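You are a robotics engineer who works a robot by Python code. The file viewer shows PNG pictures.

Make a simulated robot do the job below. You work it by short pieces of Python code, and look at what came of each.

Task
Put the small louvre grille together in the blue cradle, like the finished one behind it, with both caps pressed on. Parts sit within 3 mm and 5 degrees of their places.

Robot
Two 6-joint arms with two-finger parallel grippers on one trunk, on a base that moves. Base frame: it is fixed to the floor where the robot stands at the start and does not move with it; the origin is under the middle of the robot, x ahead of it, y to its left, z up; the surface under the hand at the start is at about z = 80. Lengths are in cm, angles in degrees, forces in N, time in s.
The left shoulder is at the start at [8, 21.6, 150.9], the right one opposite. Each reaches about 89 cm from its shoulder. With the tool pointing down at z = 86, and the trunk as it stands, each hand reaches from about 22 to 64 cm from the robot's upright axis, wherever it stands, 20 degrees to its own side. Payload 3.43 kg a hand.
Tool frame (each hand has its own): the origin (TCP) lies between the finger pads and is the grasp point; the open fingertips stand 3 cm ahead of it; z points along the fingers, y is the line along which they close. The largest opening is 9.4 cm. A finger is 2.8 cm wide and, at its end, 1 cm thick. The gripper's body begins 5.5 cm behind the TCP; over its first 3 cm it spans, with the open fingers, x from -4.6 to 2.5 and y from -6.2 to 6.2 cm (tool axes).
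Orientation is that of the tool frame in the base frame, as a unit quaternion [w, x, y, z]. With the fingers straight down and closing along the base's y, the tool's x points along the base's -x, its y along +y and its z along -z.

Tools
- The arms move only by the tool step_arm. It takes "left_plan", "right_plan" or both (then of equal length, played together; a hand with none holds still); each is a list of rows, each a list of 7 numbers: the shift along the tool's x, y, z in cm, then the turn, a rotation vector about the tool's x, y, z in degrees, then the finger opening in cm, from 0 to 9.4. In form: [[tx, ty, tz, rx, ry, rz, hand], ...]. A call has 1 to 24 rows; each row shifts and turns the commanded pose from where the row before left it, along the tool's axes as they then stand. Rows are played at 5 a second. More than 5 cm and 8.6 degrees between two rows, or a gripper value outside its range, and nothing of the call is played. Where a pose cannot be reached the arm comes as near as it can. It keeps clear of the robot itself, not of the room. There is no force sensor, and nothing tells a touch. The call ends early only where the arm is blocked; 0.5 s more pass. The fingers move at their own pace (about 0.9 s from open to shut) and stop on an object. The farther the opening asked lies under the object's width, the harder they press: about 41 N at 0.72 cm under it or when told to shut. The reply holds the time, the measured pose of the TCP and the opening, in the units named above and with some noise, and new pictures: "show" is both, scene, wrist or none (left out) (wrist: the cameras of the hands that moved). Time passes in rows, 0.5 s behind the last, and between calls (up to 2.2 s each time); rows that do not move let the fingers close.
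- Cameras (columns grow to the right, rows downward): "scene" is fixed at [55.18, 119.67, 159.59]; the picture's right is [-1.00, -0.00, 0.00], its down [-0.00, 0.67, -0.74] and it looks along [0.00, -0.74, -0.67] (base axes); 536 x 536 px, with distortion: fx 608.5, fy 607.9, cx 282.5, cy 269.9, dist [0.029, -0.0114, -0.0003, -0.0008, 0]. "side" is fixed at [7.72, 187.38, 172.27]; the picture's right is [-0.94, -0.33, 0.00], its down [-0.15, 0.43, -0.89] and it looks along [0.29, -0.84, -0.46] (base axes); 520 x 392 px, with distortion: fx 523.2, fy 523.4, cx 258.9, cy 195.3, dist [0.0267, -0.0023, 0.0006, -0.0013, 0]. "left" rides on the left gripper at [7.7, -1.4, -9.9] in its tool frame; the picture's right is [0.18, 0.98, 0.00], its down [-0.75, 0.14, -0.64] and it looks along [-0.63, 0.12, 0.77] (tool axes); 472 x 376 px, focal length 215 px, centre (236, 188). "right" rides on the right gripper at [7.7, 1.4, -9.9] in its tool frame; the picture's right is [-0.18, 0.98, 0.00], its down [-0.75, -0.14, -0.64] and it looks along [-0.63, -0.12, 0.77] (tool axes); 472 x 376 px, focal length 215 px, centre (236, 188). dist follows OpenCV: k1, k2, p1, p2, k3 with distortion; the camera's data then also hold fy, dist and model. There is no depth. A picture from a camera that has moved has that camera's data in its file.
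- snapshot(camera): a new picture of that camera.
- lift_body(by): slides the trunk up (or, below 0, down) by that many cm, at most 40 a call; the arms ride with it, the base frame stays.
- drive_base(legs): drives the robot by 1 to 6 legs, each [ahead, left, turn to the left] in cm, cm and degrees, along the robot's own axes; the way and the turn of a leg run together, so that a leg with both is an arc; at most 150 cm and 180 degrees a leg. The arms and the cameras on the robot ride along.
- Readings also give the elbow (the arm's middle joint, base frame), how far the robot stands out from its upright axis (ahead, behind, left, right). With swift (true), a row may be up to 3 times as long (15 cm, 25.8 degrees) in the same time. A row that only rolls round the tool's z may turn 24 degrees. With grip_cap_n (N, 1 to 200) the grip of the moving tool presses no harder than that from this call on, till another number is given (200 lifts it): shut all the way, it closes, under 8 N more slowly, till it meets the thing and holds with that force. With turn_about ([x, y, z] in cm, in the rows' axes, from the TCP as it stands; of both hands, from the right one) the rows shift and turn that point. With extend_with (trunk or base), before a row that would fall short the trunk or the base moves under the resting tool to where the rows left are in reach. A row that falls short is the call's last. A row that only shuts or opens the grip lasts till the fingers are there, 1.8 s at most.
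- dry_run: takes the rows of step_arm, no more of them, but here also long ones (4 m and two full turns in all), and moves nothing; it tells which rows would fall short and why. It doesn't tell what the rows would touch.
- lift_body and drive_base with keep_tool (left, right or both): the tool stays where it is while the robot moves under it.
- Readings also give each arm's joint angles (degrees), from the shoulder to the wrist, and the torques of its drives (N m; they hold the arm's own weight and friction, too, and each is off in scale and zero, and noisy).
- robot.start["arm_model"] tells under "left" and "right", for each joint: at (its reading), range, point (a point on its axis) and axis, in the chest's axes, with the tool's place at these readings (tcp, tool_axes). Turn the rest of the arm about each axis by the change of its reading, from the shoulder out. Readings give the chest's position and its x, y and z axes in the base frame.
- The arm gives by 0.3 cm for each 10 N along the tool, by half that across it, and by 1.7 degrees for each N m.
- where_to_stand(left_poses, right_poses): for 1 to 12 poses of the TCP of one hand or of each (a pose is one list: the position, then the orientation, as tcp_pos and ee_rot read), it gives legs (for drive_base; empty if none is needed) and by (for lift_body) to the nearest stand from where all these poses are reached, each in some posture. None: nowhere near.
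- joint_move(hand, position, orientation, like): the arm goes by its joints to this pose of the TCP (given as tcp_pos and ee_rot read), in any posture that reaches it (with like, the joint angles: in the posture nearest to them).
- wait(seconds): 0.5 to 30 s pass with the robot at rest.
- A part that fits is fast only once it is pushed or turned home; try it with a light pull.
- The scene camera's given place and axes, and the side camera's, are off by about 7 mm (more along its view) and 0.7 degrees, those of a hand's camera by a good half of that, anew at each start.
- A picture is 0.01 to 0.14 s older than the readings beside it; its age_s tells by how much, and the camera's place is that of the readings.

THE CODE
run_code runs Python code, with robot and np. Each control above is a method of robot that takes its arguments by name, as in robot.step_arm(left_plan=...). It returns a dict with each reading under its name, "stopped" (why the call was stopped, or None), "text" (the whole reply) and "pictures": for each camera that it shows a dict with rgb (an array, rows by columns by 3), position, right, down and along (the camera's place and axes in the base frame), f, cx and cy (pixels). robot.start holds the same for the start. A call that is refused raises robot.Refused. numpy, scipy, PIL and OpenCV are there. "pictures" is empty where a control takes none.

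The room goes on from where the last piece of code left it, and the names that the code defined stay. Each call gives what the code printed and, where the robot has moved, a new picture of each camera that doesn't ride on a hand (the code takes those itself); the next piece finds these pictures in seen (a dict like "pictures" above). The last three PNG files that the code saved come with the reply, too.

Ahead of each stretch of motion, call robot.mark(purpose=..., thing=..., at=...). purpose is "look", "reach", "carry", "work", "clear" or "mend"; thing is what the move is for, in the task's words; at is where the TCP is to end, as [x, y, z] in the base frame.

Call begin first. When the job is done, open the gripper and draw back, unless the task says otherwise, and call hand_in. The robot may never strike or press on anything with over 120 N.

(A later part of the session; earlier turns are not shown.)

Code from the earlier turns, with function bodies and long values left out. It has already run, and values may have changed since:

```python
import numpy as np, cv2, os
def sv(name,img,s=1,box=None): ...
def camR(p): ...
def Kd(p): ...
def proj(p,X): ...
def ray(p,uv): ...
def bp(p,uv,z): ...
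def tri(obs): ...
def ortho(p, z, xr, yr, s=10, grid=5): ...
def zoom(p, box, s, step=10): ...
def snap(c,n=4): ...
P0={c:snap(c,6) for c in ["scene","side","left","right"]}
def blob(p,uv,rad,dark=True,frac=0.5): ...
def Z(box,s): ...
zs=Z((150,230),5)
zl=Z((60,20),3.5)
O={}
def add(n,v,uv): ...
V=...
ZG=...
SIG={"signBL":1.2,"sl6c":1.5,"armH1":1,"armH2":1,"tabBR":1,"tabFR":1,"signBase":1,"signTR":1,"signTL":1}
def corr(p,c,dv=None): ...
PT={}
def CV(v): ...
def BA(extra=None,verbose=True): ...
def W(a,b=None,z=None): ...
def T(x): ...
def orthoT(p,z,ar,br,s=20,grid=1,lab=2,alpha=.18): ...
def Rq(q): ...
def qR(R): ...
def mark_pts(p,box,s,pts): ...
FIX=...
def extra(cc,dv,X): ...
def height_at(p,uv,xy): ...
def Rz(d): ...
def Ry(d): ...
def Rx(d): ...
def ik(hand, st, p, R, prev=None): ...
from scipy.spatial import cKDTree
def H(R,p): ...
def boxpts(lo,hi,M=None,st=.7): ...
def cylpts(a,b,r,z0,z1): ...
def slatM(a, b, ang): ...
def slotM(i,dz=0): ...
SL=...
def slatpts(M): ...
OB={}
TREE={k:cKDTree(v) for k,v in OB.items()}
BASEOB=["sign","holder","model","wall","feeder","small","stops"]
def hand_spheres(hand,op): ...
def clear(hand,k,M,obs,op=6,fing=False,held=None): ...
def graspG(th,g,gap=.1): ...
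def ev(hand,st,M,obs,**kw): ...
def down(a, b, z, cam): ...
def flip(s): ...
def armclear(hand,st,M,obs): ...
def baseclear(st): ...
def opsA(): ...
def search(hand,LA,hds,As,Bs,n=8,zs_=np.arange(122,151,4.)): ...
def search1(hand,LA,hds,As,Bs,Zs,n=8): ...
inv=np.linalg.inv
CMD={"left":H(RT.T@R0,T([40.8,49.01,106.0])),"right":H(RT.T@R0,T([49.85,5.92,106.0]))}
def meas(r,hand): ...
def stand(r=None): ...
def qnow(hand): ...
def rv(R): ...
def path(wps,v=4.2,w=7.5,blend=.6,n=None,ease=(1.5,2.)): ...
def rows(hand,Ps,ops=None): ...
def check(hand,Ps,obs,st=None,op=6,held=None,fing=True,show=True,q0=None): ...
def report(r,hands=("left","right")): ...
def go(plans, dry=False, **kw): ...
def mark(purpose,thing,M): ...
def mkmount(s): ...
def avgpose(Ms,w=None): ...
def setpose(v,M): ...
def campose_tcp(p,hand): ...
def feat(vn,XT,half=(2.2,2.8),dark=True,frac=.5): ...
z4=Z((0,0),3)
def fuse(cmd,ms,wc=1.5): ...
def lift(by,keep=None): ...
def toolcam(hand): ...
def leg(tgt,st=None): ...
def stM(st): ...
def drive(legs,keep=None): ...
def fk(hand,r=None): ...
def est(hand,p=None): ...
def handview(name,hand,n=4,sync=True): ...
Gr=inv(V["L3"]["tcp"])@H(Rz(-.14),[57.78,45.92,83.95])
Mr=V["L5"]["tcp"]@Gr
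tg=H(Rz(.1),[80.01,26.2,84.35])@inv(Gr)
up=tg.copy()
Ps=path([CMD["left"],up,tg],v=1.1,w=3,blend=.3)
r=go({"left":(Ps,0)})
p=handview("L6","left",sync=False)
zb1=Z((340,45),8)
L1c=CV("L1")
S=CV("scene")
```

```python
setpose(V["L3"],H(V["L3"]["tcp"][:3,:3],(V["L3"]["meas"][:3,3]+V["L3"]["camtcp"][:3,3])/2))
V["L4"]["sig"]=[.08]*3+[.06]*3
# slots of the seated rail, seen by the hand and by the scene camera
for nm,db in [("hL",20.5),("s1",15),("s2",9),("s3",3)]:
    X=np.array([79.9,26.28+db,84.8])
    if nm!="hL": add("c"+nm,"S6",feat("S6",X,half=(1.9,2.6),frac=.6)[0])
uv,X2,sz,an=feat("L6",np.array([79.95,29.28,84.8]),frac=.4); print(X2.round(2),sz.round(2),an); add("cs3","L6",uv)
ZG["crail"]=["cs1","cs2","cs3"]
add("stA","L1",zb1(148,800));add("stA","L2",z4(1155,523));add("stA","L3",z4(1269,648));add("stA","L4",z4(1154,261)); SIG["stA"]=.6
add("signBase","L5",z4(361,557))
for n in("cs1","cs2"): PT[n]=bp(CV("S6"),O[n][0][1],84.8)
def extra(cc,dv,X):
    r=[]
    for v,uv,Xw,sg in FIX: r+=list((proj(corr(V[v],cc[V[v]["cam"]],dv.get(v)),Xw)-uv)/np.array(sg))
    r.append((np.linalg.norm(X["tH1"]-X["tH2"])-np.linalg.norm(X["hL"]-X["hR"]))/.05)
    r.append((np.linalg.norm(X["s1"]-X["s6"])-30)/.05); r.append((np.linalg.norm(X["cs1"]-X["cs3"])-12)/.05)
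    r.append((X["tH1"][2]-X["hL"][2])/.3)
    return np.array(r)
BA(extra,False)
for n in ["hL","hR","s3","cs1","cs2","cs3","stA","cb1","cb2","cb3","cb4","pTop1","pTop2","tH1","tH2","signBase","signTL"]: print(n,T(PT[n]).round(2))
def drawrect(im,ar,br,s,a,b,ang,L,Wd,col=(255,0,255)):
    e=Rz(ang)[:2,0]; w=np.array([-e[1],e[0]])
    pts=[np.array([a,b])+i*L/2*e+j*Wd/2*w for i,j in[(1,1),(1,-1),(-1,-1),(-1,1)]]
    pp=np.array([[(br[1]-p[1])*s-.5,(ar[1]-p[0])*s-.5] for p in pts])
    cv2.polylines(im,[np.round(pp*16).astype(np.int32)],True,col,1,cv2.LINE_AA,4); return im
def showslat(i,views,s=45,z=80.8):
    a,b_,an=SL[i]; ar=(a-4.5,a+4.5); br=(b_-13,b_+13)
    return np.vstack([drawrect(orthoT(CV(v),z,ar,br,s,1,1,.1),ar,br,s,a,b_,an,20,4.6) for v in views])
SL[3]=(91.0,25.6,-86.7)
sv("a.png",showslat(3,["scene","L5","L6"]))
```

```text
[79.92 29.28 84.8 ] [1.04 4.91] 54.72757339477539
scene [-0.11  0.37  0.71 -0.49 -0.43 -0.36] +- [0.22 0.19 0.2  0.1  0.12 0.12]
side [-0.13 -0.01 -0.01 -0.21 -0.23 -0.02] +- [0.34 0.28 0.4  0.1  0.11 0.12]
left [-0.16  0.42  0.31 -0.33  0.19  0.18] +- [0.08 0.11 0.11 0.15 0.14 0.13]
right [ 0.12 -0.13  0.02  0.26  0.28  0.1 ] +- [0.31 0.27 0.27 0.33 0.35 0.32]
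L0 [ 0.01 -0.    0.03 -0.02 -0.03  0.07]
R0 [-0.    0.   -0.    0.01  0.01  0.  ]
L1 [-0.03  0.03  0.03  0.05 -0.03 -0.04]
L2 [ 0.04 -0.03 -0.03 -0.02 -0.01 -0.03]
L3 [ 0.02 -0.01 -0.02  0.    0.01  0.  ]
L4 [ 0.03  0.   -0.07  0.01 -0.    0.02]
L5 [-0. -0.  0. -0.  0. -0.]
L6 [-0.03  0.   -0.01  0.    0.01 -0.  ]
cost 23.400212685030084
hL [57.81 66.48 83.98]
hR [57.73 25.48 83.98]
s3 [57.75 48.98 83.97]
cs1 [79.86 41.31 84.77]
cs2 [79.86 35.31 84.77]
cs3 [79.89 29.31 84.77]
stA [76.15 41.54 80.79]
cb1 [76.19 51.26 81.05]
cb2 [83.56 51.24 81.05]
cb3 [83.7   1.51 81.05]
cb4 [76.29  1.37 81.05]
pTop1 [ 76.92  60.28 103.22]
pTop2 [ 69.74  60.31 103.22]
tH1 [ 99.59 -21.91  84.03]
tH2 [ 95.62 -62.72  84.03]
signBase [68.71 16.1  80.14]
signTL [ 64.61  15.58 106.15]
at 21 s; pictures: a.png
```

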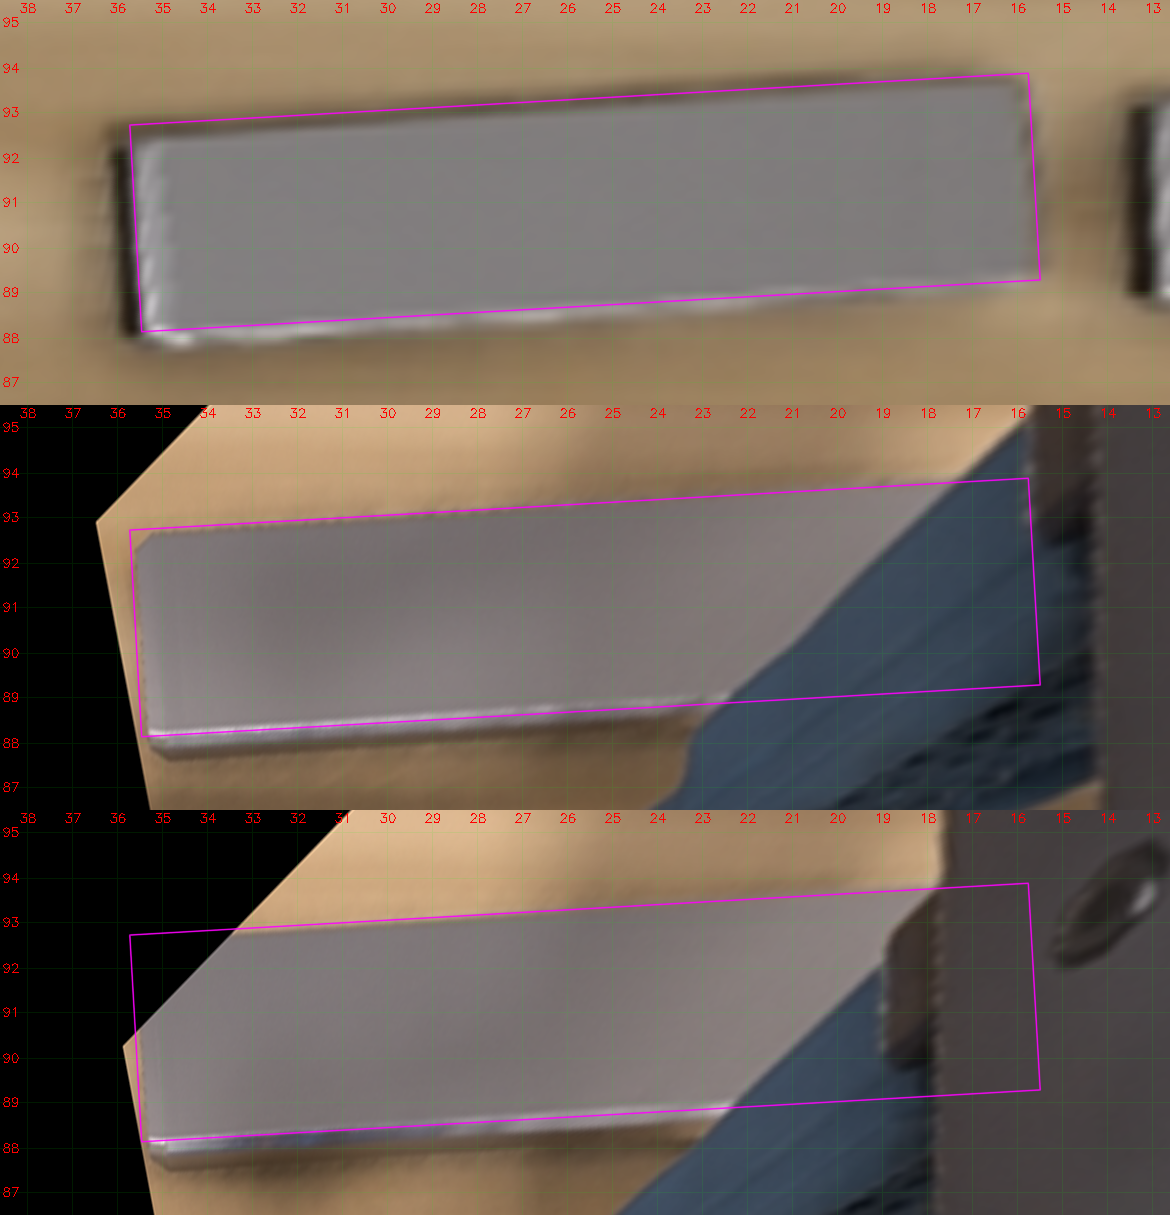

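```python
ZT=80.0; ZP=80.8; CR=np.array([79.9,26.3]); SL[3]=(90.92,25.52,-86.6)
def setob(k,pts): OB[k]=pts; TREE[k]=cKDTree(pts)
setob("rail",boxpts((CR[0]-2.5,CR[1]-23,ZP),(CR[0]+2.5,CR[1]+23,ZP+4)))
for i in range(1,7): setob("in%d"%i,slatpts(slotM(i)))
G=graspG(45,7.5,.05)
def dz(M,d): M=M.copy(); M[2,3]+=d; return M
pick3=slatM(*SL[3])@G
cur=stand(); S1a=(21.5,29,-50,cur[3]); lg=leg(S1a); print(lg)
obs=BASEOB+["post1","post2","rail"]
def arcst(st,lg,f):
    th=np.radians(lg[2]*f); d=np.array(lg[:2])*f
    if abs(th)>1e-4: d=np.array([[np.sin(th),-(1-np.cos(th))],[1-np.cos(th),np.sin(th)]])/th@d
    p=np.array(st[:2])+Rz(st[2])[:2,:2]@d; return (p[0],p[1],st[2]+lg[2]*f,st[3])
def ridecheck(hand,M,st,lg,obs,**kw):
    Bm=inv(stM(st))@M; out=[]
    for f in np.linspace(0,1,11):
        s=arcst(st,lg,f); Mf=stM(s)@Bm; k=ik(hand,s,Mf[:3,3],Mf[:3,:3]); out.append(clear(hand,k,Mf,obs,fing=True,**kw)+(round(f,1),))
    print(hand,"ride",min(out),"ends",Mf[:3,3].round(1),"base",min(baseclear(arcst(st,lg,f)) for f in np.linspace(0,1,11)))
for h in(9,12,15):
    pre=stM(cur)@inv(stM(S1a))@dz(pick3,h); print(h,pre[:3,3].round(1)); ridecheck("left",pre,cur,lg,obs,op=6.6)
ridecheck("right",CMD["right"],cur,lg,obs,op=9.4)
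pre=stM(cur)@inv(stM(S1a))@dz(pick3,14)
Ps=path([CMD["left"],dz(CMD["left"],7),pre],blend=.8)
check("left",Ps,obs[:-1],op=6.6)
check("left",path([dz(pick3,14),pick3]),obs,st=S1a,op=6.6)
```

```text
[1.1, 10.2, -11.7]
9 [80.1 41.5 92.2]
left ride (0.4, 'post1', 'fore', np.float64(0.0)) ends [90.4 34.1 92.2] base 6.5
12 [80.1 41.5 95.2]
left ride (2.5, 'post1', 'cam', np.float64(0.0)) ends [90.4 34.1 95.2] base 6.5
15 [80.1 41.5 98.2]
left ride (2.5, 'post1', 'cam', np.float64(0.0)) ends [90.4 34.1 98.2] base 6.5
right ride (42.3, 'sign', 'fing', np.float64(0.0)) ends [  0.2 -27.7  94.9] base 6.5
0 [80.  26.2 86.1] [ 28.  20.  68.   0. -88. -80.] (8.0, 'small', 'fing')
1 [80.  26.6 89.4] [ 29.  19.  76.   1. -94. -81.] (9.0, 'sign', 'fore')
2 [80.  27.8 91.8] [ 32.  18.  81.   5. -98. -82.] (10.3, 'small', 'fing')
3 [80.  29.8 93. ] [ 37.  17.  84.  11. -99. -84.] (10.8, 'small', 'fing')
4 [80.  32.1 93.8] [  43.   17.   85.   18. -100.  -86.] (11.3, 'small', 'fing')
5 [80.  34.4 94.7] [  49.   17.   85.   25. -100.  -88.] (10.0, 'post1', 'cam')
6 [80.  36.8 95.5] [  54.   17.   84.   32. -101.  -89.] (7.2, 'post1', 'cam')
7 [80.  39.1 96.3] [  59.   19.   81.   39. -102.  -91.] (4.7, 'post1', 'cam')
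8 [80.1 40.9 97. ] [  63.   20.   78.   44. -103.  -92.] (3.0, 'post1', 'cam')
9 [80.1 41.5 97.2] [  64.   20.   77.   45. -103.  -93.] (2.5, 'post1', 'cam')
left rows 10 clear (2.5, 'post1', 'cam', 9) joint margin 12 maxD 60.5 max dq 7
0 [90.4 34.1 96. ] [  64.   20.   75.   45. -101.  -94.] (4.9, 'model', 'body')
1 [90.4 34.1 93. ] [ 64.  20.  69.  44. -97. -98.] (4.8, 'model', 'body')
2 [90.4 34.1 89.8] [  64.   22.   62.   44.  -93. -103.] (4.4, 'rail', 'fing')
3 [90.4 34.1 86.5] [  64.   24.   52.   44.  -87. -108.] (2.9, 'rail', 'fing')
4 [90.4 34.1 84. ] [  64.   27.   42.   44.  -83. -112.] (2.6, 'rail', 'fing')
5 [90.4 34.1 83.2] [  64.   28.   38.   45.  -81. -114.] (2.0, 'rail', 'body')
left rows 6 clear (2.0, 'rail', 'body', 5) joint margin 14 maxD 66.7 max dq 45
at 21 s; pictures: none, as the robot has not moved
```

```python
hov=slatM(*SL[3])@graspG(38,5.0,.05); hov=dz(hov,12); hov[0,3]-=1
pre=stM(cur)@inv(stM(S1a))@hov
ridecheck("left",pre,cur,lg,obs,op=6.6)
Ps=path([CMD["left"],dz(CMD["left"],7),pre],blend=.8)
check("left",Ps,obs[:-1],op=6.6,show=False)
mark("clear","bottom rail",pre)
r=go({"left":([CMD["left"].copy()]+Ps,6.8)})
mark("reach","slat",pick3)
r=drive([lg]); print(r["text"].split("\n")[-1])
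p=handview("L7","left")
V["S7"]=dict(snap("scene"),cam="scene")
sv("a.png",zoom(p,(0,0,472,260),3,20))
sv("b.png",orthoT(CV("S7"),84.8,(74,86),(0,53),28,1,2))
```

```text
left ride (5.6, 'model', 'body', np.float64(1.0)) ends [89.6 31.3 95.3] base 6.5
left rows 9 clear (5.6, 'post1', 'cam', 8) joint margin 15 maxD 60.4 max dq 7
left T [79.64 38.28 95.38] meas-cmd [-0.19 -0.18  0.1 ] [ 0.15  0.13 -0.01] grip 6.8 q [  58.8   16.9   82.    38.4 -100.3  -88.8]
t 23.7 stand [ 13.57  22.29 -38.28 143.95]
left T [89.65 31.19 95.4 ] meas-cmd [0. 0. 0.] [0. 0. 0.] grip 6.8 q [  58.8   17.    82.    38.3 -100.3  -88.8]
right T [  0.34 -27.66  94.87] meas-cmd [0. 0. 0.] [0. 0. 0.] grip 9.42 q [  55.1    5.   104.6    0.1 -109.7   -0.7]
t 25.5 stand [ 21.58  28.97 -50.07 143.85]
[15.89, 32.46, -39.6] [46.9, 35.8, 67.3, 58.0]
chest axes: [[0.772, -0.6356, -0.0006], [0.6356, 0.772, -0.001], [0.0011, 0.0004, 1.0]]
left est [89.59 31.15 95.35] spread [[0.06, 0.04, 0.05], [0.02, -0.03, -0.04], [-0.12, -0.01, -0.02]] [[-0.06, 0.03, -0.04], [0.0, -0.02, 0.06], [0.08, -0.02, -0.03]]
L7 est-cmd [-0.06 -0.04 -0.05] [ 0.06 -0.03  0.04]
at 26 s; pictures: scene, side, a.png, b.png
```

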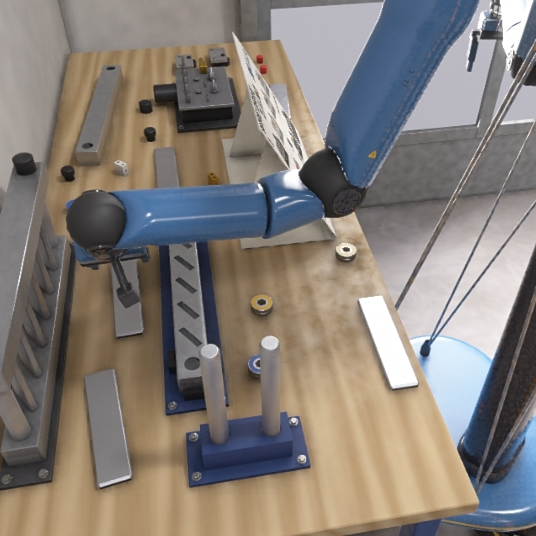

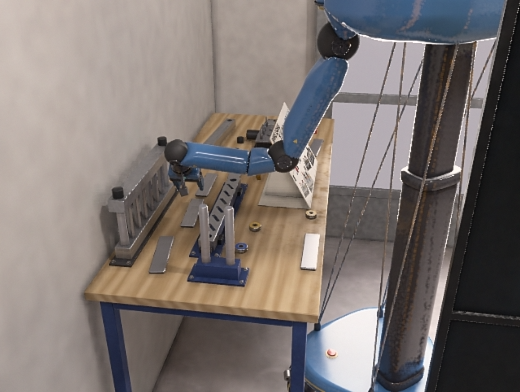

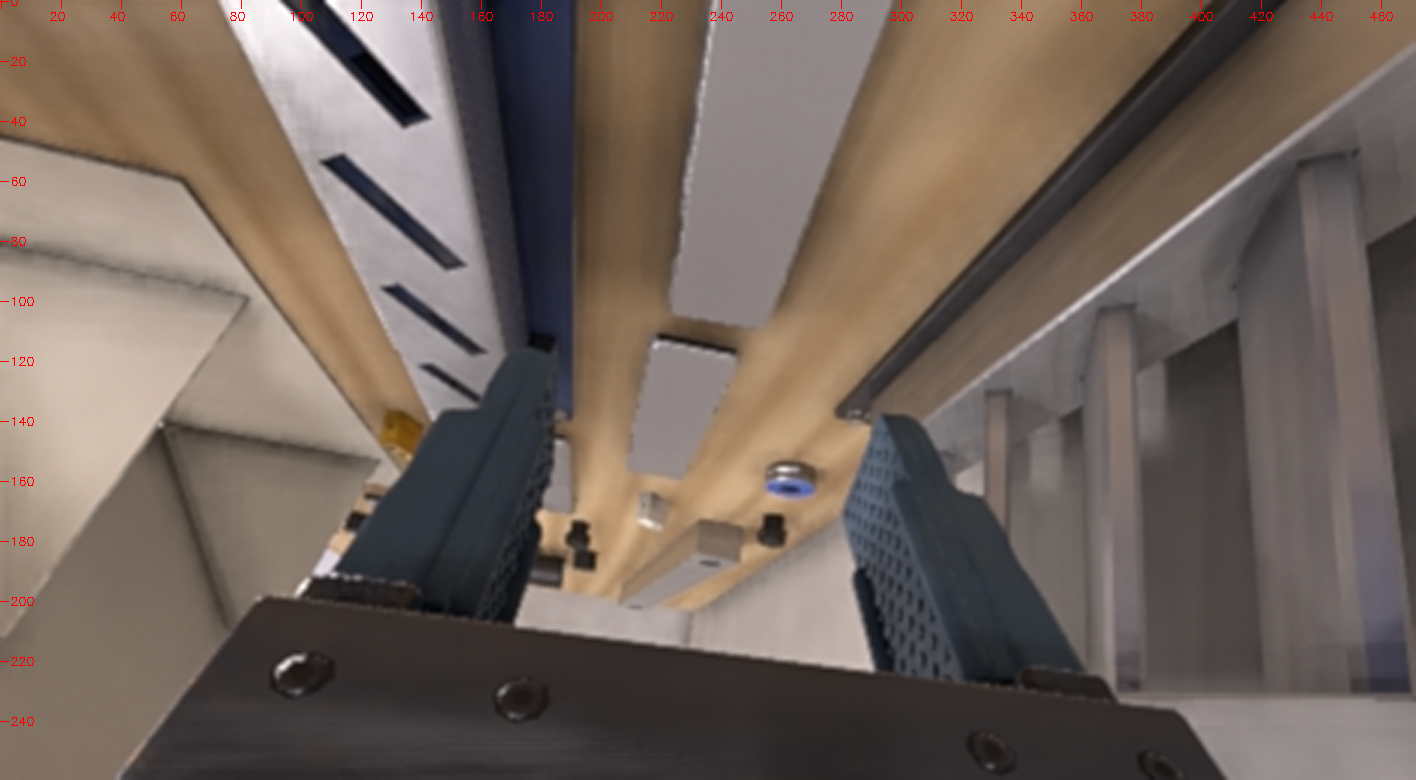

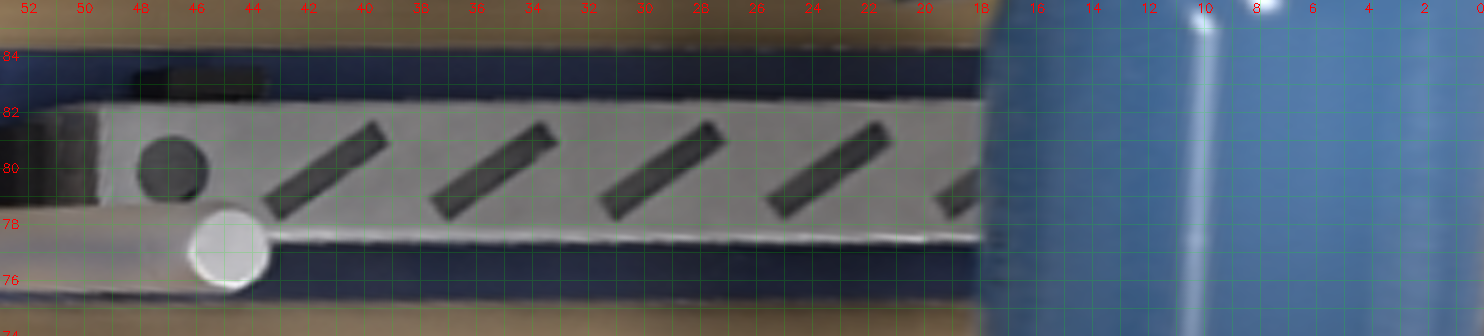

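```python
for i in(1,2,3,4):
    uv,X2,sz,an=feat("S7",np.array([79.9,26.3+15-6*(i-1),84.8]),half=(1.9,2.6),frac=.6); print("scene",i,X2.round(2),sz.round(2))
    if i==4: add("cs4","S7",uv)
for i in(4,5):
    uv,X2,sz,an=feat("L7",np.array([79.9,26.3+15-6*(i-1),84.8]),half=(2.0,2.6),frac=.5); print("hand",i,X2.round(2),sz.round(2),an); add("cs%d"%i,"L7",uv)
PT["cs5"]=W(79.9,17.3,84.8); ZG["crail"]+=["cs4","cs5"]
add("signBase","L7",z4(184,177)); add("rolB2","L7",z4(790,487)); add("tH1","L7",z4(711,562)); add("knob2","L7",z4(772,530)); add("knob1","L7",z4(579,535))
SIG.update(knob1=.8,knob2=.8,rolB2=.5,tH1=.5)
BA(extra,False)
for n in ["cs1","cs2","cs3","cs4","cs5","stA","tH1","tH2","signBase","rolB2"]: print(n,T(PT[n]).round(2))
sv("a.png",showslat(3,["scene","L6","L7"]))
SL[4]=(91.2,2.85,-89.0)
sv("b.png",showslat(4,["scene","L7"]))
```

```text
scene 1 [79.88 41.33 84.8 ] [1.07 4.87]
scene 2 [79.89 35.32 84.8 ] [1.1  4.89]
scene 3 [79.89 29.32 84.8 ] [1.08 4.89]
scene 4 [79.91 23.35 84.8 ] [1.06 4.86]
hand 4 [79.89 23.12 84.8 ] [1.   4.85] 55.27872085571289
hand 5 [79.91 17.1  84.8 ] [0.96 4.81] 54.718788146972656
scene [-0.13  0.34  0.69 -0.48 -0.42 -0.31] +- [0.22 0.19 0.18 0.1  0.12 0.1 ]
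side [-0.22  0.01  0.07 -0.19 -0.2   0.03] +- [0.32 0.28 0.38 0.09 0.11 0.11]
left [-0.13  0.46  0.25 -0.36  0.16  0.21] +- [0.08 0.1  0.1  0.12 0.13 0.11]
right [ 0.13 -0.12 -0.    0.24  0.25  0.09] +- [0.31 0.27 0.27 0.33 0.34 0.32]
L0 [ 0.02 -0.01  0.03 -0.02 -0.04  0.07]
R0 [-0.    0.   -0.    0.01  0.01  0.  ]
L1 [-0.03  0.03  0.03  0.06 -0.03 -0.05]
L2 [ 0.04 -0.04 -0.03 -0.02 -0.01 -0.03]
L3 [ 0.03 -0.01 -0.02  0.    0.01  0.  ]
L4 [ 0.03 -0.   -0.07  0.01 -0.    0.02]
L5 [ 0.02 -0.01 -0.   -0.   -0.01  0.01]
L6 [-0.04 -0.   -0.01  0.    0.01 -0.  ]
L7 [-0.02  0.02 -0.01  0.    0.   -0.01]
cost 24.504237869382322
cs1 [79.86 41.34 84.9 ]
cs2 [79.86 35.34 84.9 ]
cs3 [79.89 29.34 84.9 ]
cs4 [79.92 23.31 84.9 ]
cs5 [79.93 17.3  84.9 ]
stA [76.16 41.54 80.88]
tH1 [ 99.57 -22.04  84.08]
tH2 [ 95.56 -62.85  84.08]
signBase [68.66 15.84 79.96]
rolB2 [101.52  -2.73  81.66]
at 26 s; pictures: a.png, b.png
```

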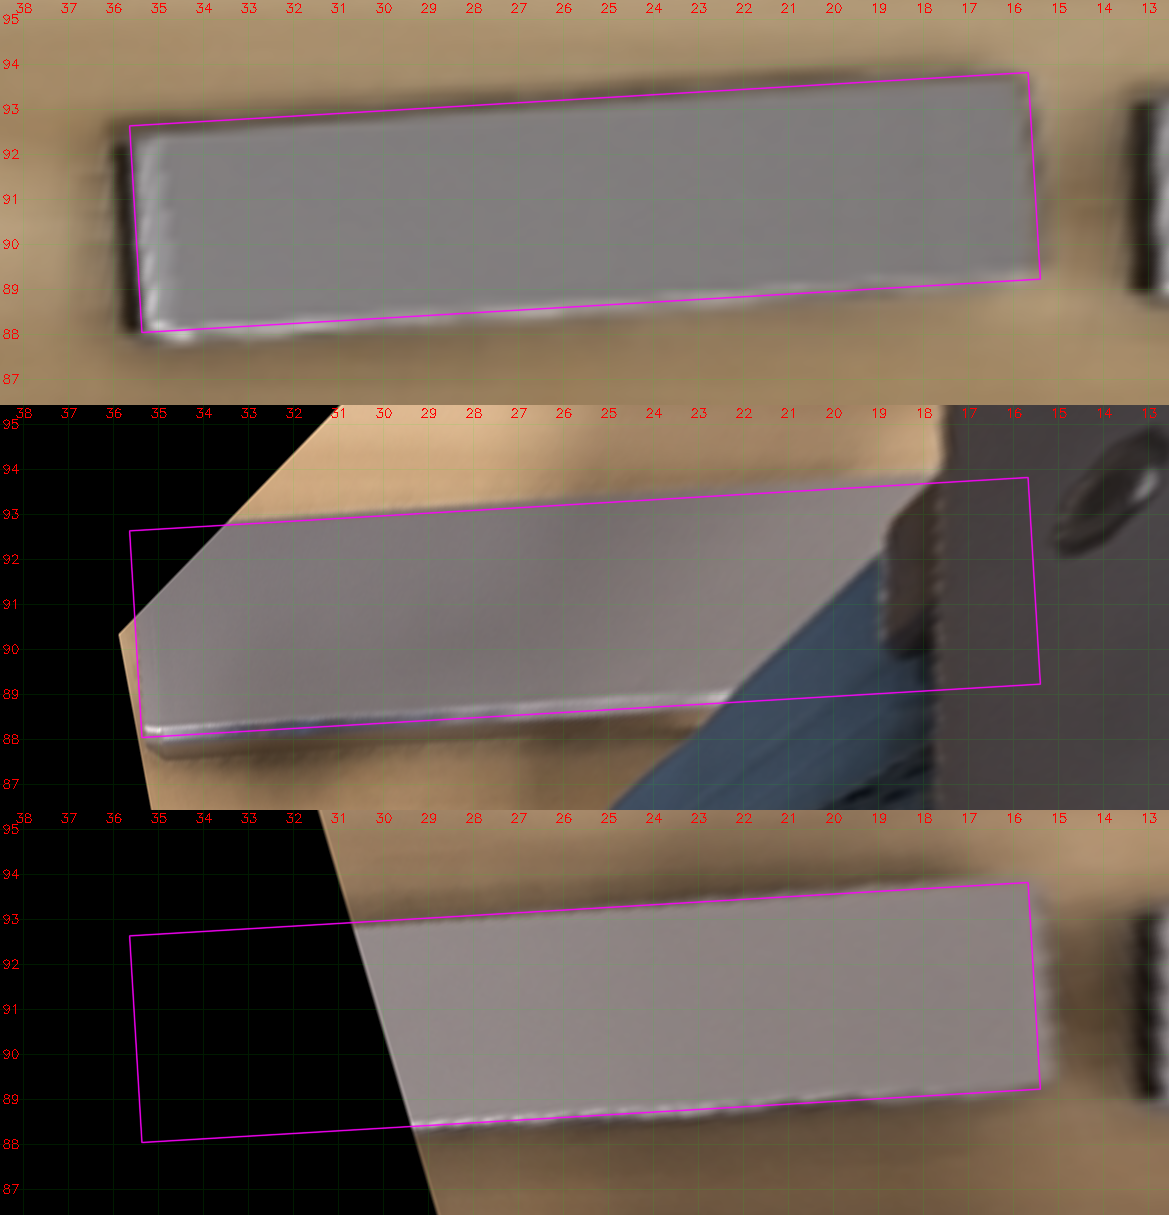

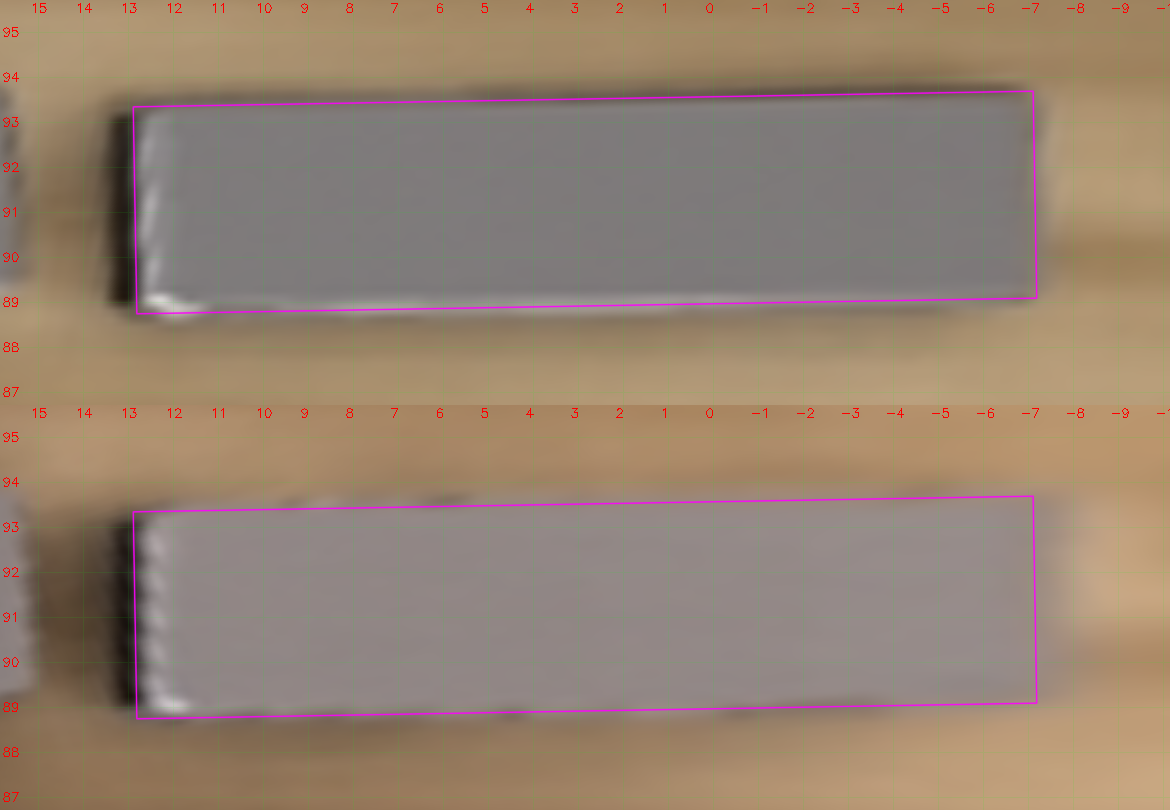

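```python
SL[3]=(90.93,25.45,-86.6); SL[4]=(91.2,2.7,-89.0); CR=np.array([79.9,26.32])
G=graspG(45,7.5,.1); pick3=slatM(*SL[3])@G
Ps=path([CMD["left"],dz(pick3,3.5),pick3],v=2.6,w=4,blend=.5,ease=(1.5,3))
check("left",Ps,obs,op=6.8,show=False)
r=go({"left":(Ps,np.linspace(6.8,6.0,len(Ps)))})
print(r["left_joint torques"])
p=handview("L8","left",sync=False)
print("corner z",(V["L8"]["tcp"]@[1.4,0,3,1])[:3].round(2))
def overlay(p,segs,box,s,col=(255,0,255),step=20):
    im=zoom(p,box,s,step)
    for A,B in segs:
        t=np.linspace(0,1,12)[:,None]; uv=proj(p,W(np.array(A)*(1-t)+np.array(B)*t))
        if (uv<-999).any(): uv=uv[(uv>-999).all(1)]
        if len(uv)>1: cv2.polylines(im,[np.round(((uv-box[:2]+.5)*s-.5)*16).astype(np.int32)],False,col,1,cv2.LINE_AA,4)
    return im
def rectsegs(M,c,u,v):
    c,u,v=map(np.array,(c,u,v)); P=[(M@np.r_[c+i*u+j*v,1])[:3] for i,j in[(1,1),(1,-1),(-1,-1),(-1,1)]]
    return [(P[i],P[(i+1)%4]) for i in range(4)]
sv("a.png",overlay(p,rectsegs(slatM(*SL[3]),(0,0,.4),(10,0,0),(0,2.3,0)),(140,60,340,230),7))
```

```text
left rows 8 clear (2.0, 'rail', 'body', 7) joint margin 16 maxD 66.5 max dq 8
left T [90.44 34.08 83.97] meas-cmd [0.03 0.02 0.76] [-0.06 -1.29 -0.36] grip 5.95 q [  64.6   26.6   42.3   44.8  -82.2 -113.7]
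t 28.2 stand [ 21.22  28.88 -50.07 143.88]
[0.46, 8.96, 1.66, 1.68, -1.6, 0.84, 0.1]
left est [90.44 34.08 83.95] spread [[0.0, 0.0, 0.02], [0.05, -0.03, -0.04], [-0.07, 0.03, 0.03]] [[0.08, -0.02, -0.05], [-0.1, 0.02, 0.02], [0.04, -0.01, 0.04]]
L8 est-cmd [0.02 0.01 0.74] [-0.14 -1.28 -0.31]
corner z [90.57 32.94 80.84]
at 28 s; pictures: scene, side, a.png
```

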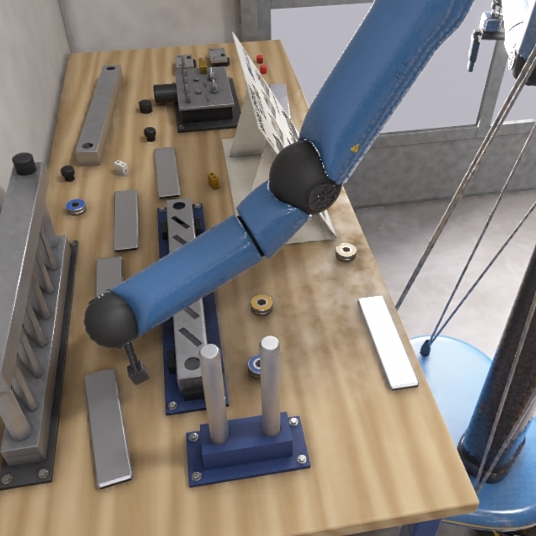

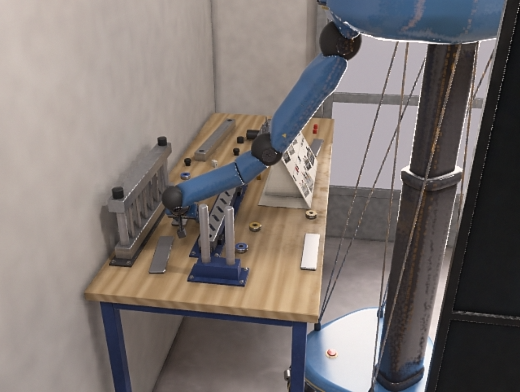

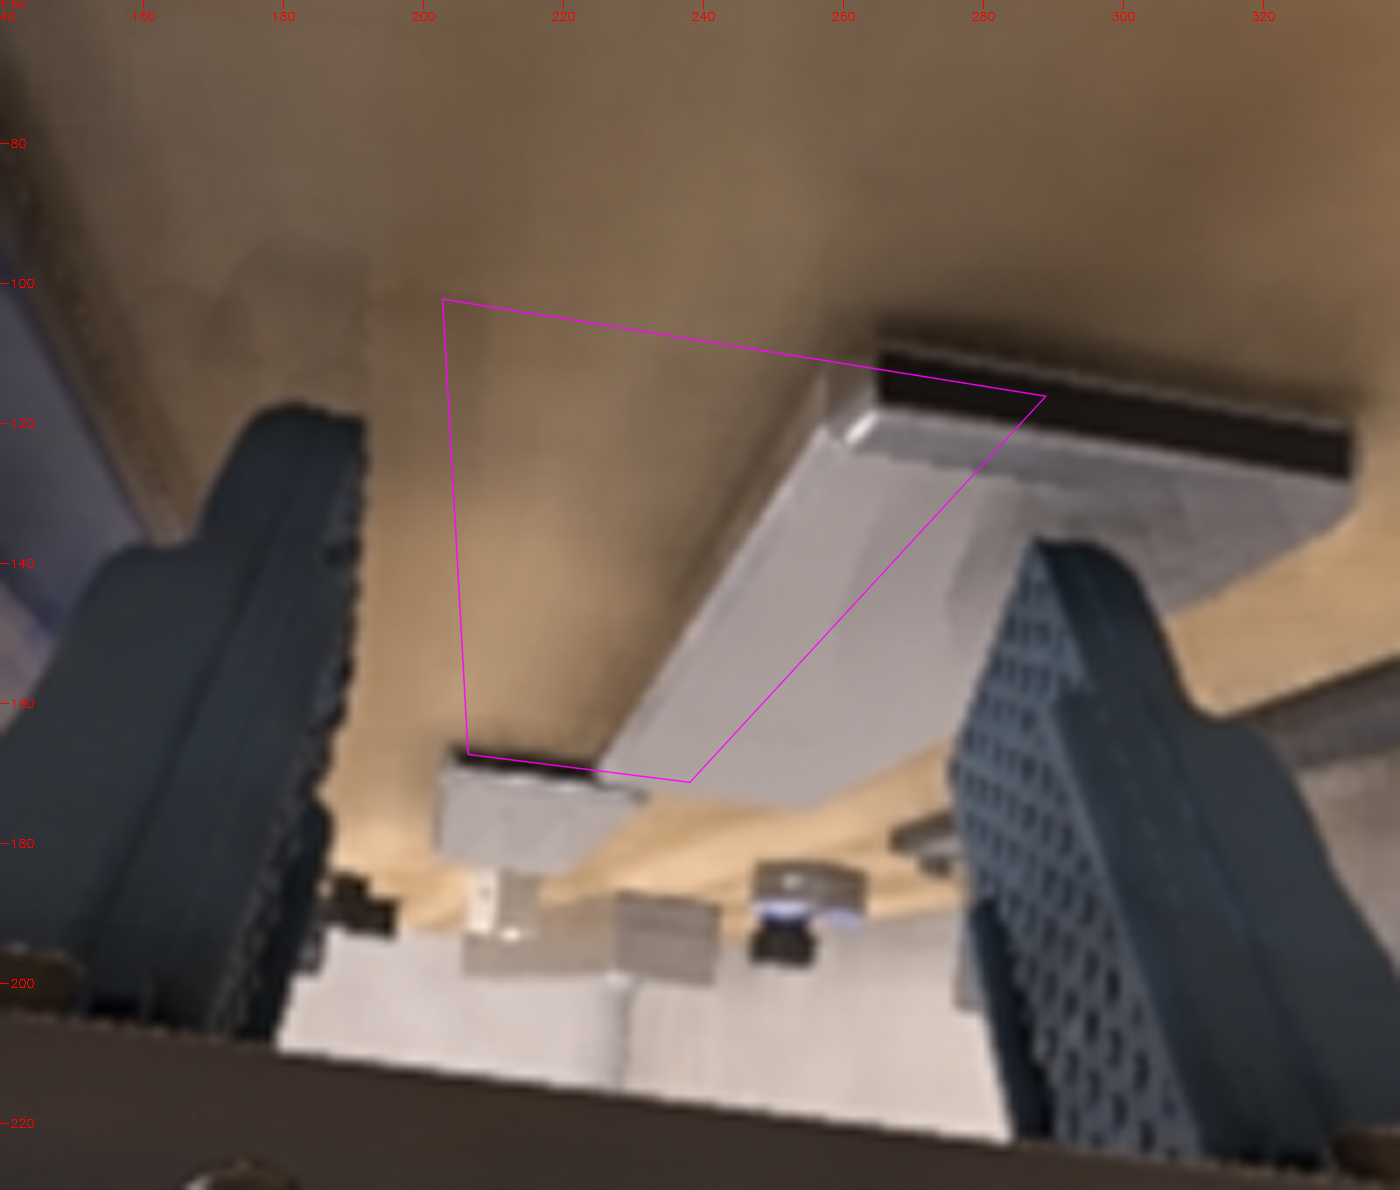

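```python
V["S8"]=dict(snap("scene"),cam="scene"); V["D8"]=dict(snap("side"),cam="side")
z5=Z((140,60),7); p=CV("L8")
for nm,q,z in [("near end top L",(858,452),80.85),("near end top R",(1345,515),80.85),("end face bottom L",(878,350),80.2),("end face bottom R",(1352,430),80.2),("end face top L",(878,407),80.65),("end face top R",(1352,482),80.65),("far L",(597,775),80.85),("far R",(812,808),80.85)]:
    print(nm,T(bp(p,z5(*q),z)).round(2))
SL[3]=(93.7,25.45,-86.6)
sv("a.png",showslat(3,["S8","L8","D8"]))
d=np.abs(V["S8"]["rgb"].astype(float)-P0["scene"]["rgb"]).max(2)
sv("b.png",np.hstack([V["S8"]["rgb"],np.repeat(np.clip(d*4,0,255).astype(np.uint8)[...,None],3,2)]),1.4)
```

```text
near end top L [91.63 34.02 80.85]
near end top R [95.91 34.53 80.85]
end face bottom L [91.56 34.57 80.2 ]
end face bottom R [95.76 34.77 80.2 ]
end face top L [91.62 34.51 80.65]
end face top R [95.8  34.76 80.65]
far L [91.91 15.24 80.85]
far R [96.72 14.71 80.85]
at 28 s; pictures: a.png, b.png
```

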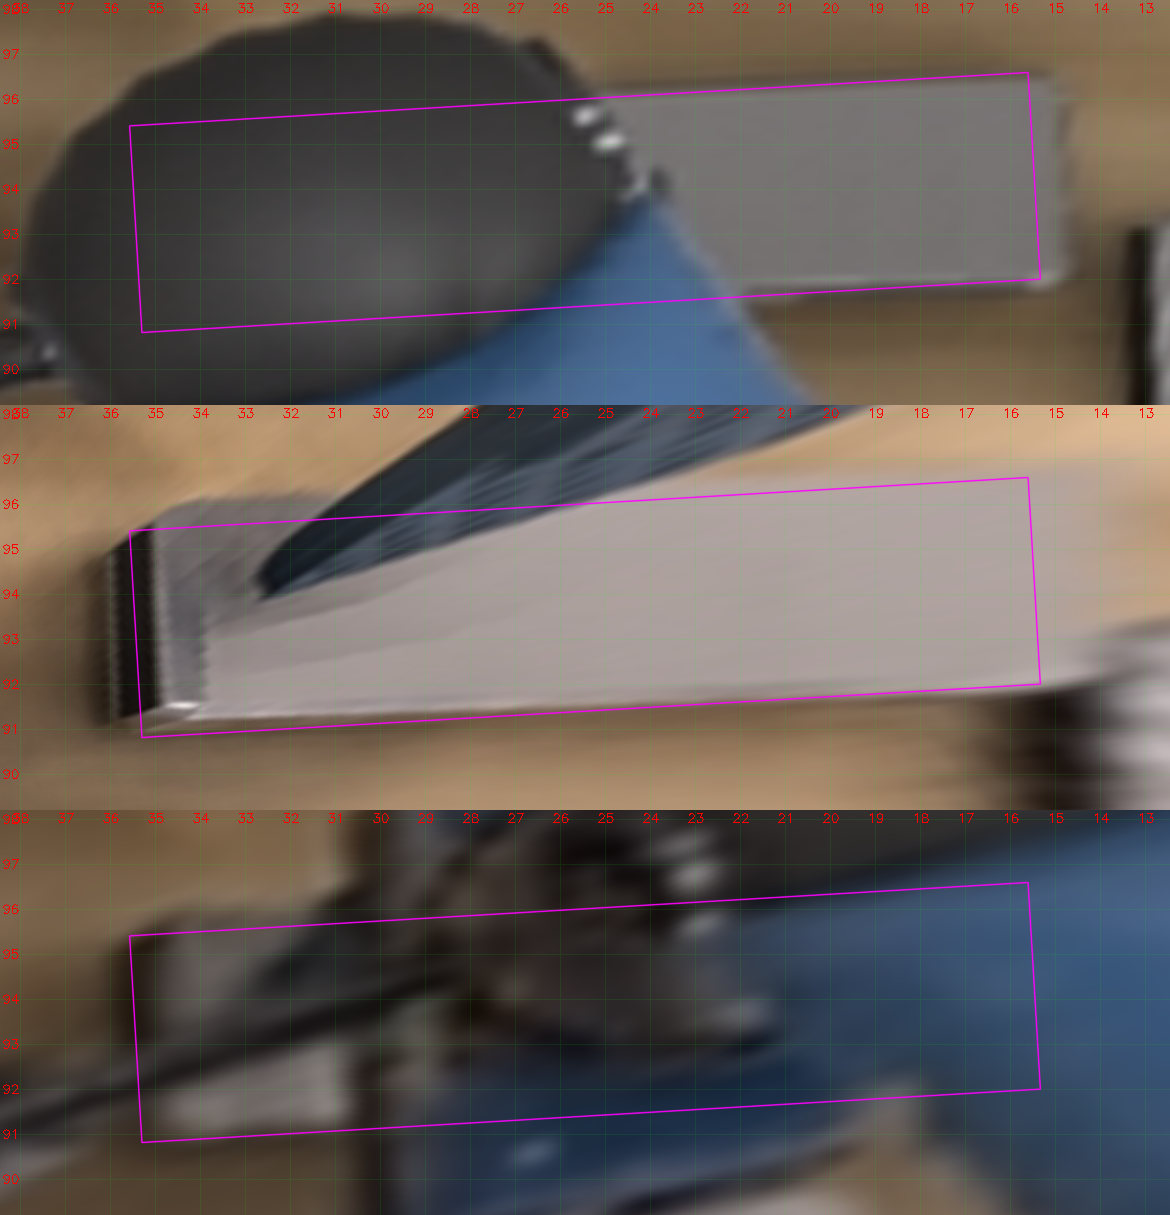

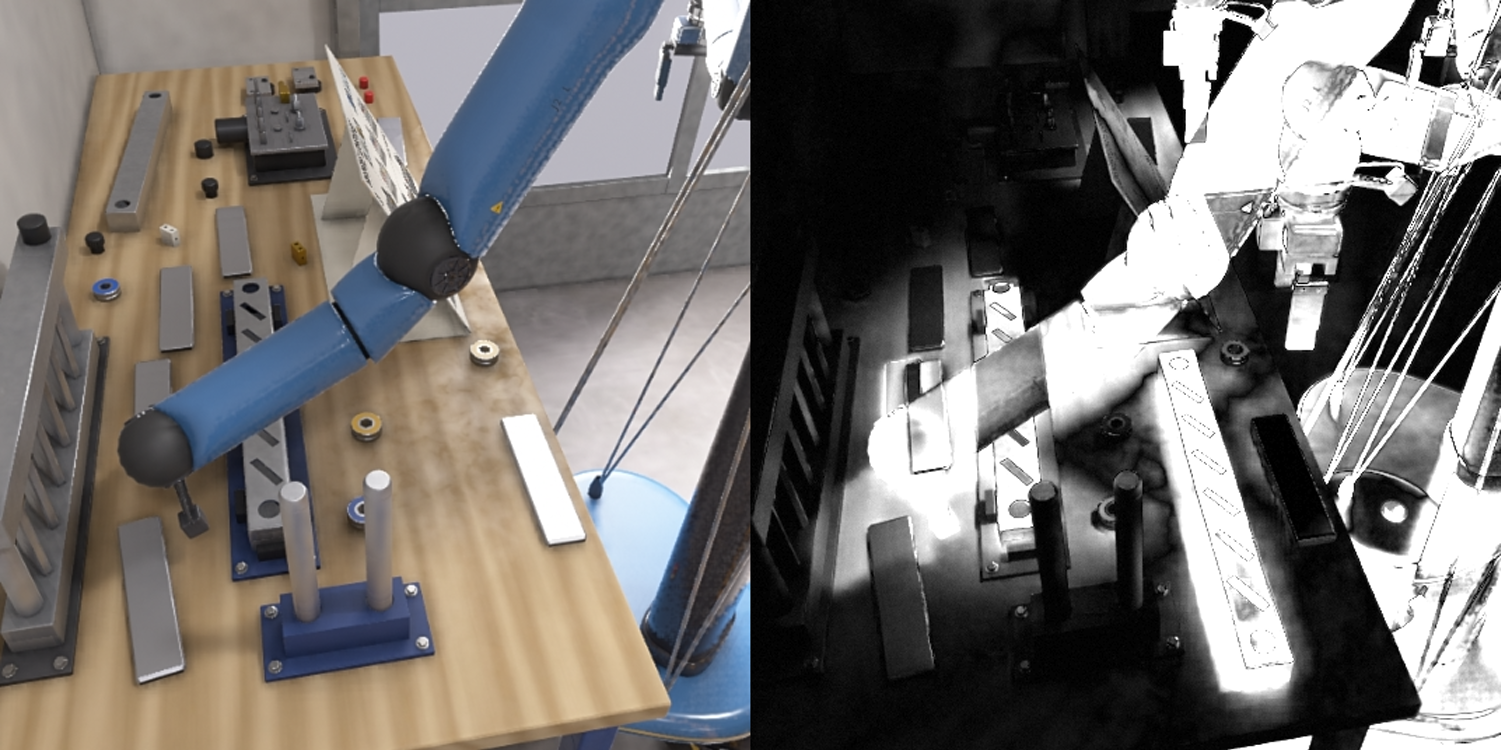

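```python
SL[3]=(93.93,24.75,-88.6); pick3=slatM(*SL[3])@G
st2=stand()[:3]+(stand()[3]-3.5,)
print(ev("left",st2,pick3,obs)); print(ev("left",st2,slotM(1,6)@G,obs)); print(ev("left",st2,slotM(2,6)@G,obs)); print(ev("left",st2,slatM(*SL[4])@G,obs+["in1"]))
Ps=path([CMD["left"],dz(CMD["left"],3.2),dz(pick3,5.6)],v=2.6,blend=.5)
check("left",Ps,obs,op=6.8,show=False)
mark("mend","slat",pick3)
r=go({"left":(Ps,np.linspace(6.0,7.0,len(Ps)))})
lift(-3.5)
p=handview("L9","left")
sv("a.png",overlay(p,rectsegs(slatM(*SL[3]),(0,0,.4),(10,0,0),(0,2.3,0)),(140,40,340,220),6))
sv("b.png",showslat(3,["L9"]))
```

```text
{'q': array([  63.,   34.,   35.,   44.,  -83., -112.]), 'D': np.float64(67.1), 'marg': 32, 'cl': (1.4, 'model', 'body'), 'el': array([ 66.,  42., 112.])}
{'q': array([  37.,  -13.,  139.,  -32.,  -92., -143.]), 'D': np.float64(31.1), 'marg': 8, 'cl': (15.2, 'sign', 'fore'), 'el': array([ 39.,  38., 104.])}
{'q': array([  24.,   -9.,  136.,  -39.,  -98., -135.]), 'D': np.float64(32.7), 'marg': 11, 'cl': (11.1, 'sign', 'box'), 'el': array([ 41.,  38., 104.])}
{'q': array([ 37.,  26.,  48.,  47., -70., -91.]), 'D': np.float64(65.1), 'marg': 45, 'cl': (2.7, 'rail', 'body'), 'el': array([ 62.,  32., 110.])}
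left rows 5 clear (1.4, 'model', 'body', 4) joint margin 27 maxD 66.2 max dq 7
left T [93.49 33.27 88.76] meas-cmd [-0.23 -0.11 -0.05] [-0.09  0.33 -0.19] grip 6.97 q [  62.7   30.    46.5   43.9  -88.4 -107.3]
t 30.9 stand [ 21.53  28.92 -50.07 143.87]
left T [93.42 33.4  85.28] meas-cmd [-0.3   0.02 -0.03] [-0.12  0.3  -0.26] grip 6.97 q [  62.7   30.    46.    43.9  -88.1 -107.6]
right T [  0.03 -27.66  91.42] meas-cmd [-0.3   0.01  0.05] [ 0.06 -0.1  -0.08] grip 9.42 q [  55.1    5.   104.5    0.1 -109.6   -0.7]
t 32.0 stand [ 21.47  28.98 -50.07 140.58]
left est [93.45 33.38 85.28] spread [[-0.03, 0.01, -0.0], [0.08, -0.01, -0.02], [-0.07, 0.0, 0.04]] [[-0.03, 0.05, -0.1], [0.0, -0.05, 0.04], [0.04, 0.01, 0.09]]
L9 est-cmd [-0.27  0.   -0.03] [-0.09  0.26 -0.16]
at 32 s; pictures: scene, side, a.png, b.png
```

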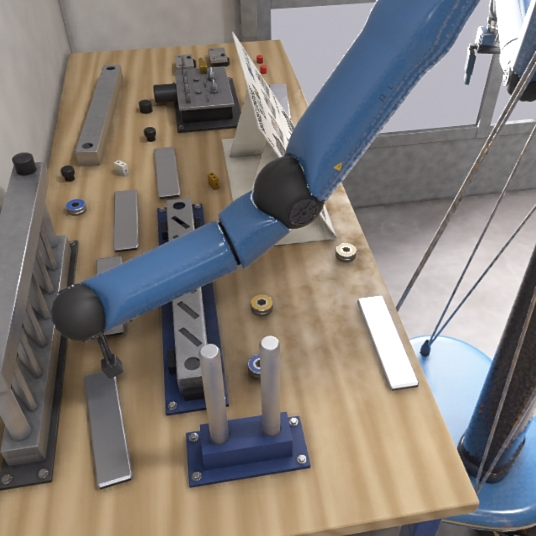

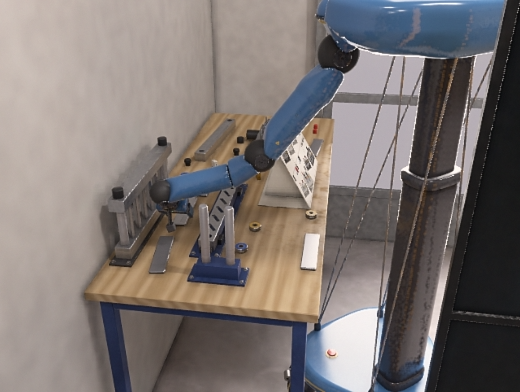

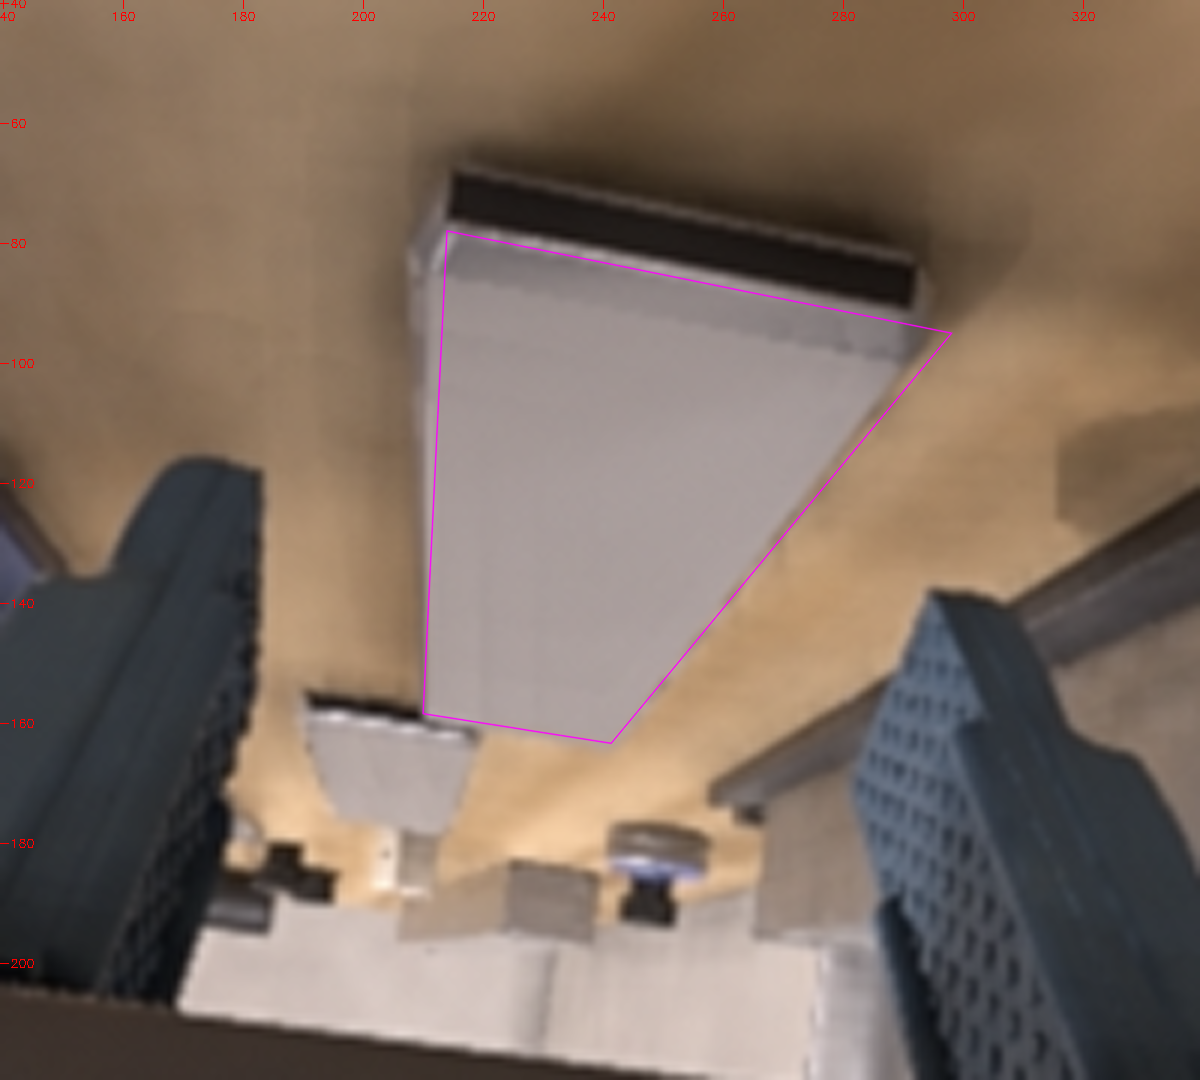

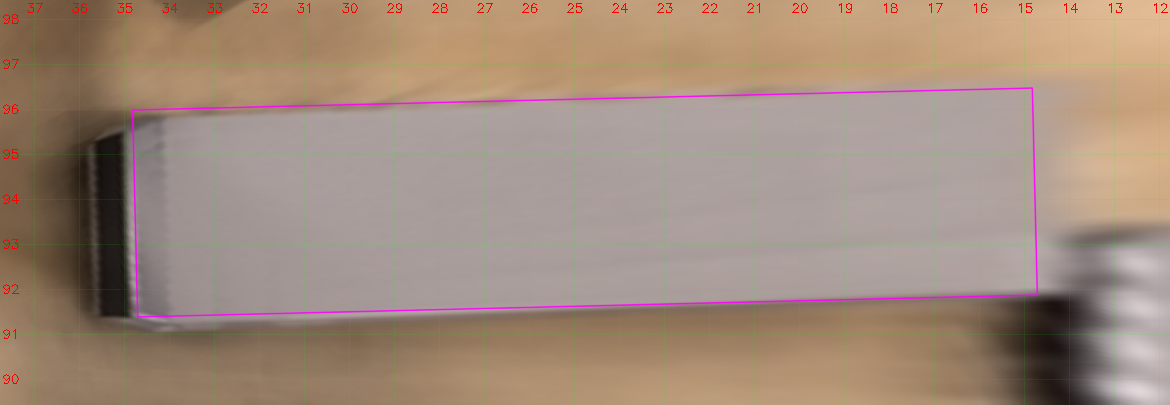

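```python
SL[3]=(93.87,24.7,-88.25); G=graspG(45,7.5,.08); pick3=slatM(*SL[3])@G
Ps=path([CMD["left"],pick3],n=3,ease=(.5,2))
r=go({"left":(Ps+[pick3,pick3],[6.6,6.2,5.8,5.8,0])})
print(r["left_joint torques"])
p=handview("L10","left",sync=False)
print("corner",(V["L10"]["tcp"]@[1.4,0,3,1])[:3].round(2))
sv("a.png",overlay(p,rectsegs(slatM(*SL[3]),(0,0,.4),(10,0,0),(0,2.3,0)),(160,90,320,220),8))
```

```text
left T [93.57 33.3  83.31] meas-cmd [-0.03 -0.03  0.12] [ 0.33 -0.05  0.32] grip 4.68 q [  62.6   32.    38.7   44.2  -83.3 -111. ]
t 33.9 stand [ 21.47  28.94 -50.07 140.58]
[0.28, 17.24, 1.51, 5.69, 0.65, -0.1, -0.28]
left est [93.62 33.31 83.25] spread [[-0.05, -0.02, 0.06], [0.09, 0.01, -0.07], [-0.06, 0.02, 0.03]] [[0.08, 0.08, -0.03], [-0.11, -0.05, 0.03], [0.04, -0.04, 0.01]]
L10 est-cmd [ 0.02 -0.01  0.06] [ 0.25 -0.14  0.35]
corner [93.67 32.2  80.14]
at 34 s; pictures: scene, side, a.png
```

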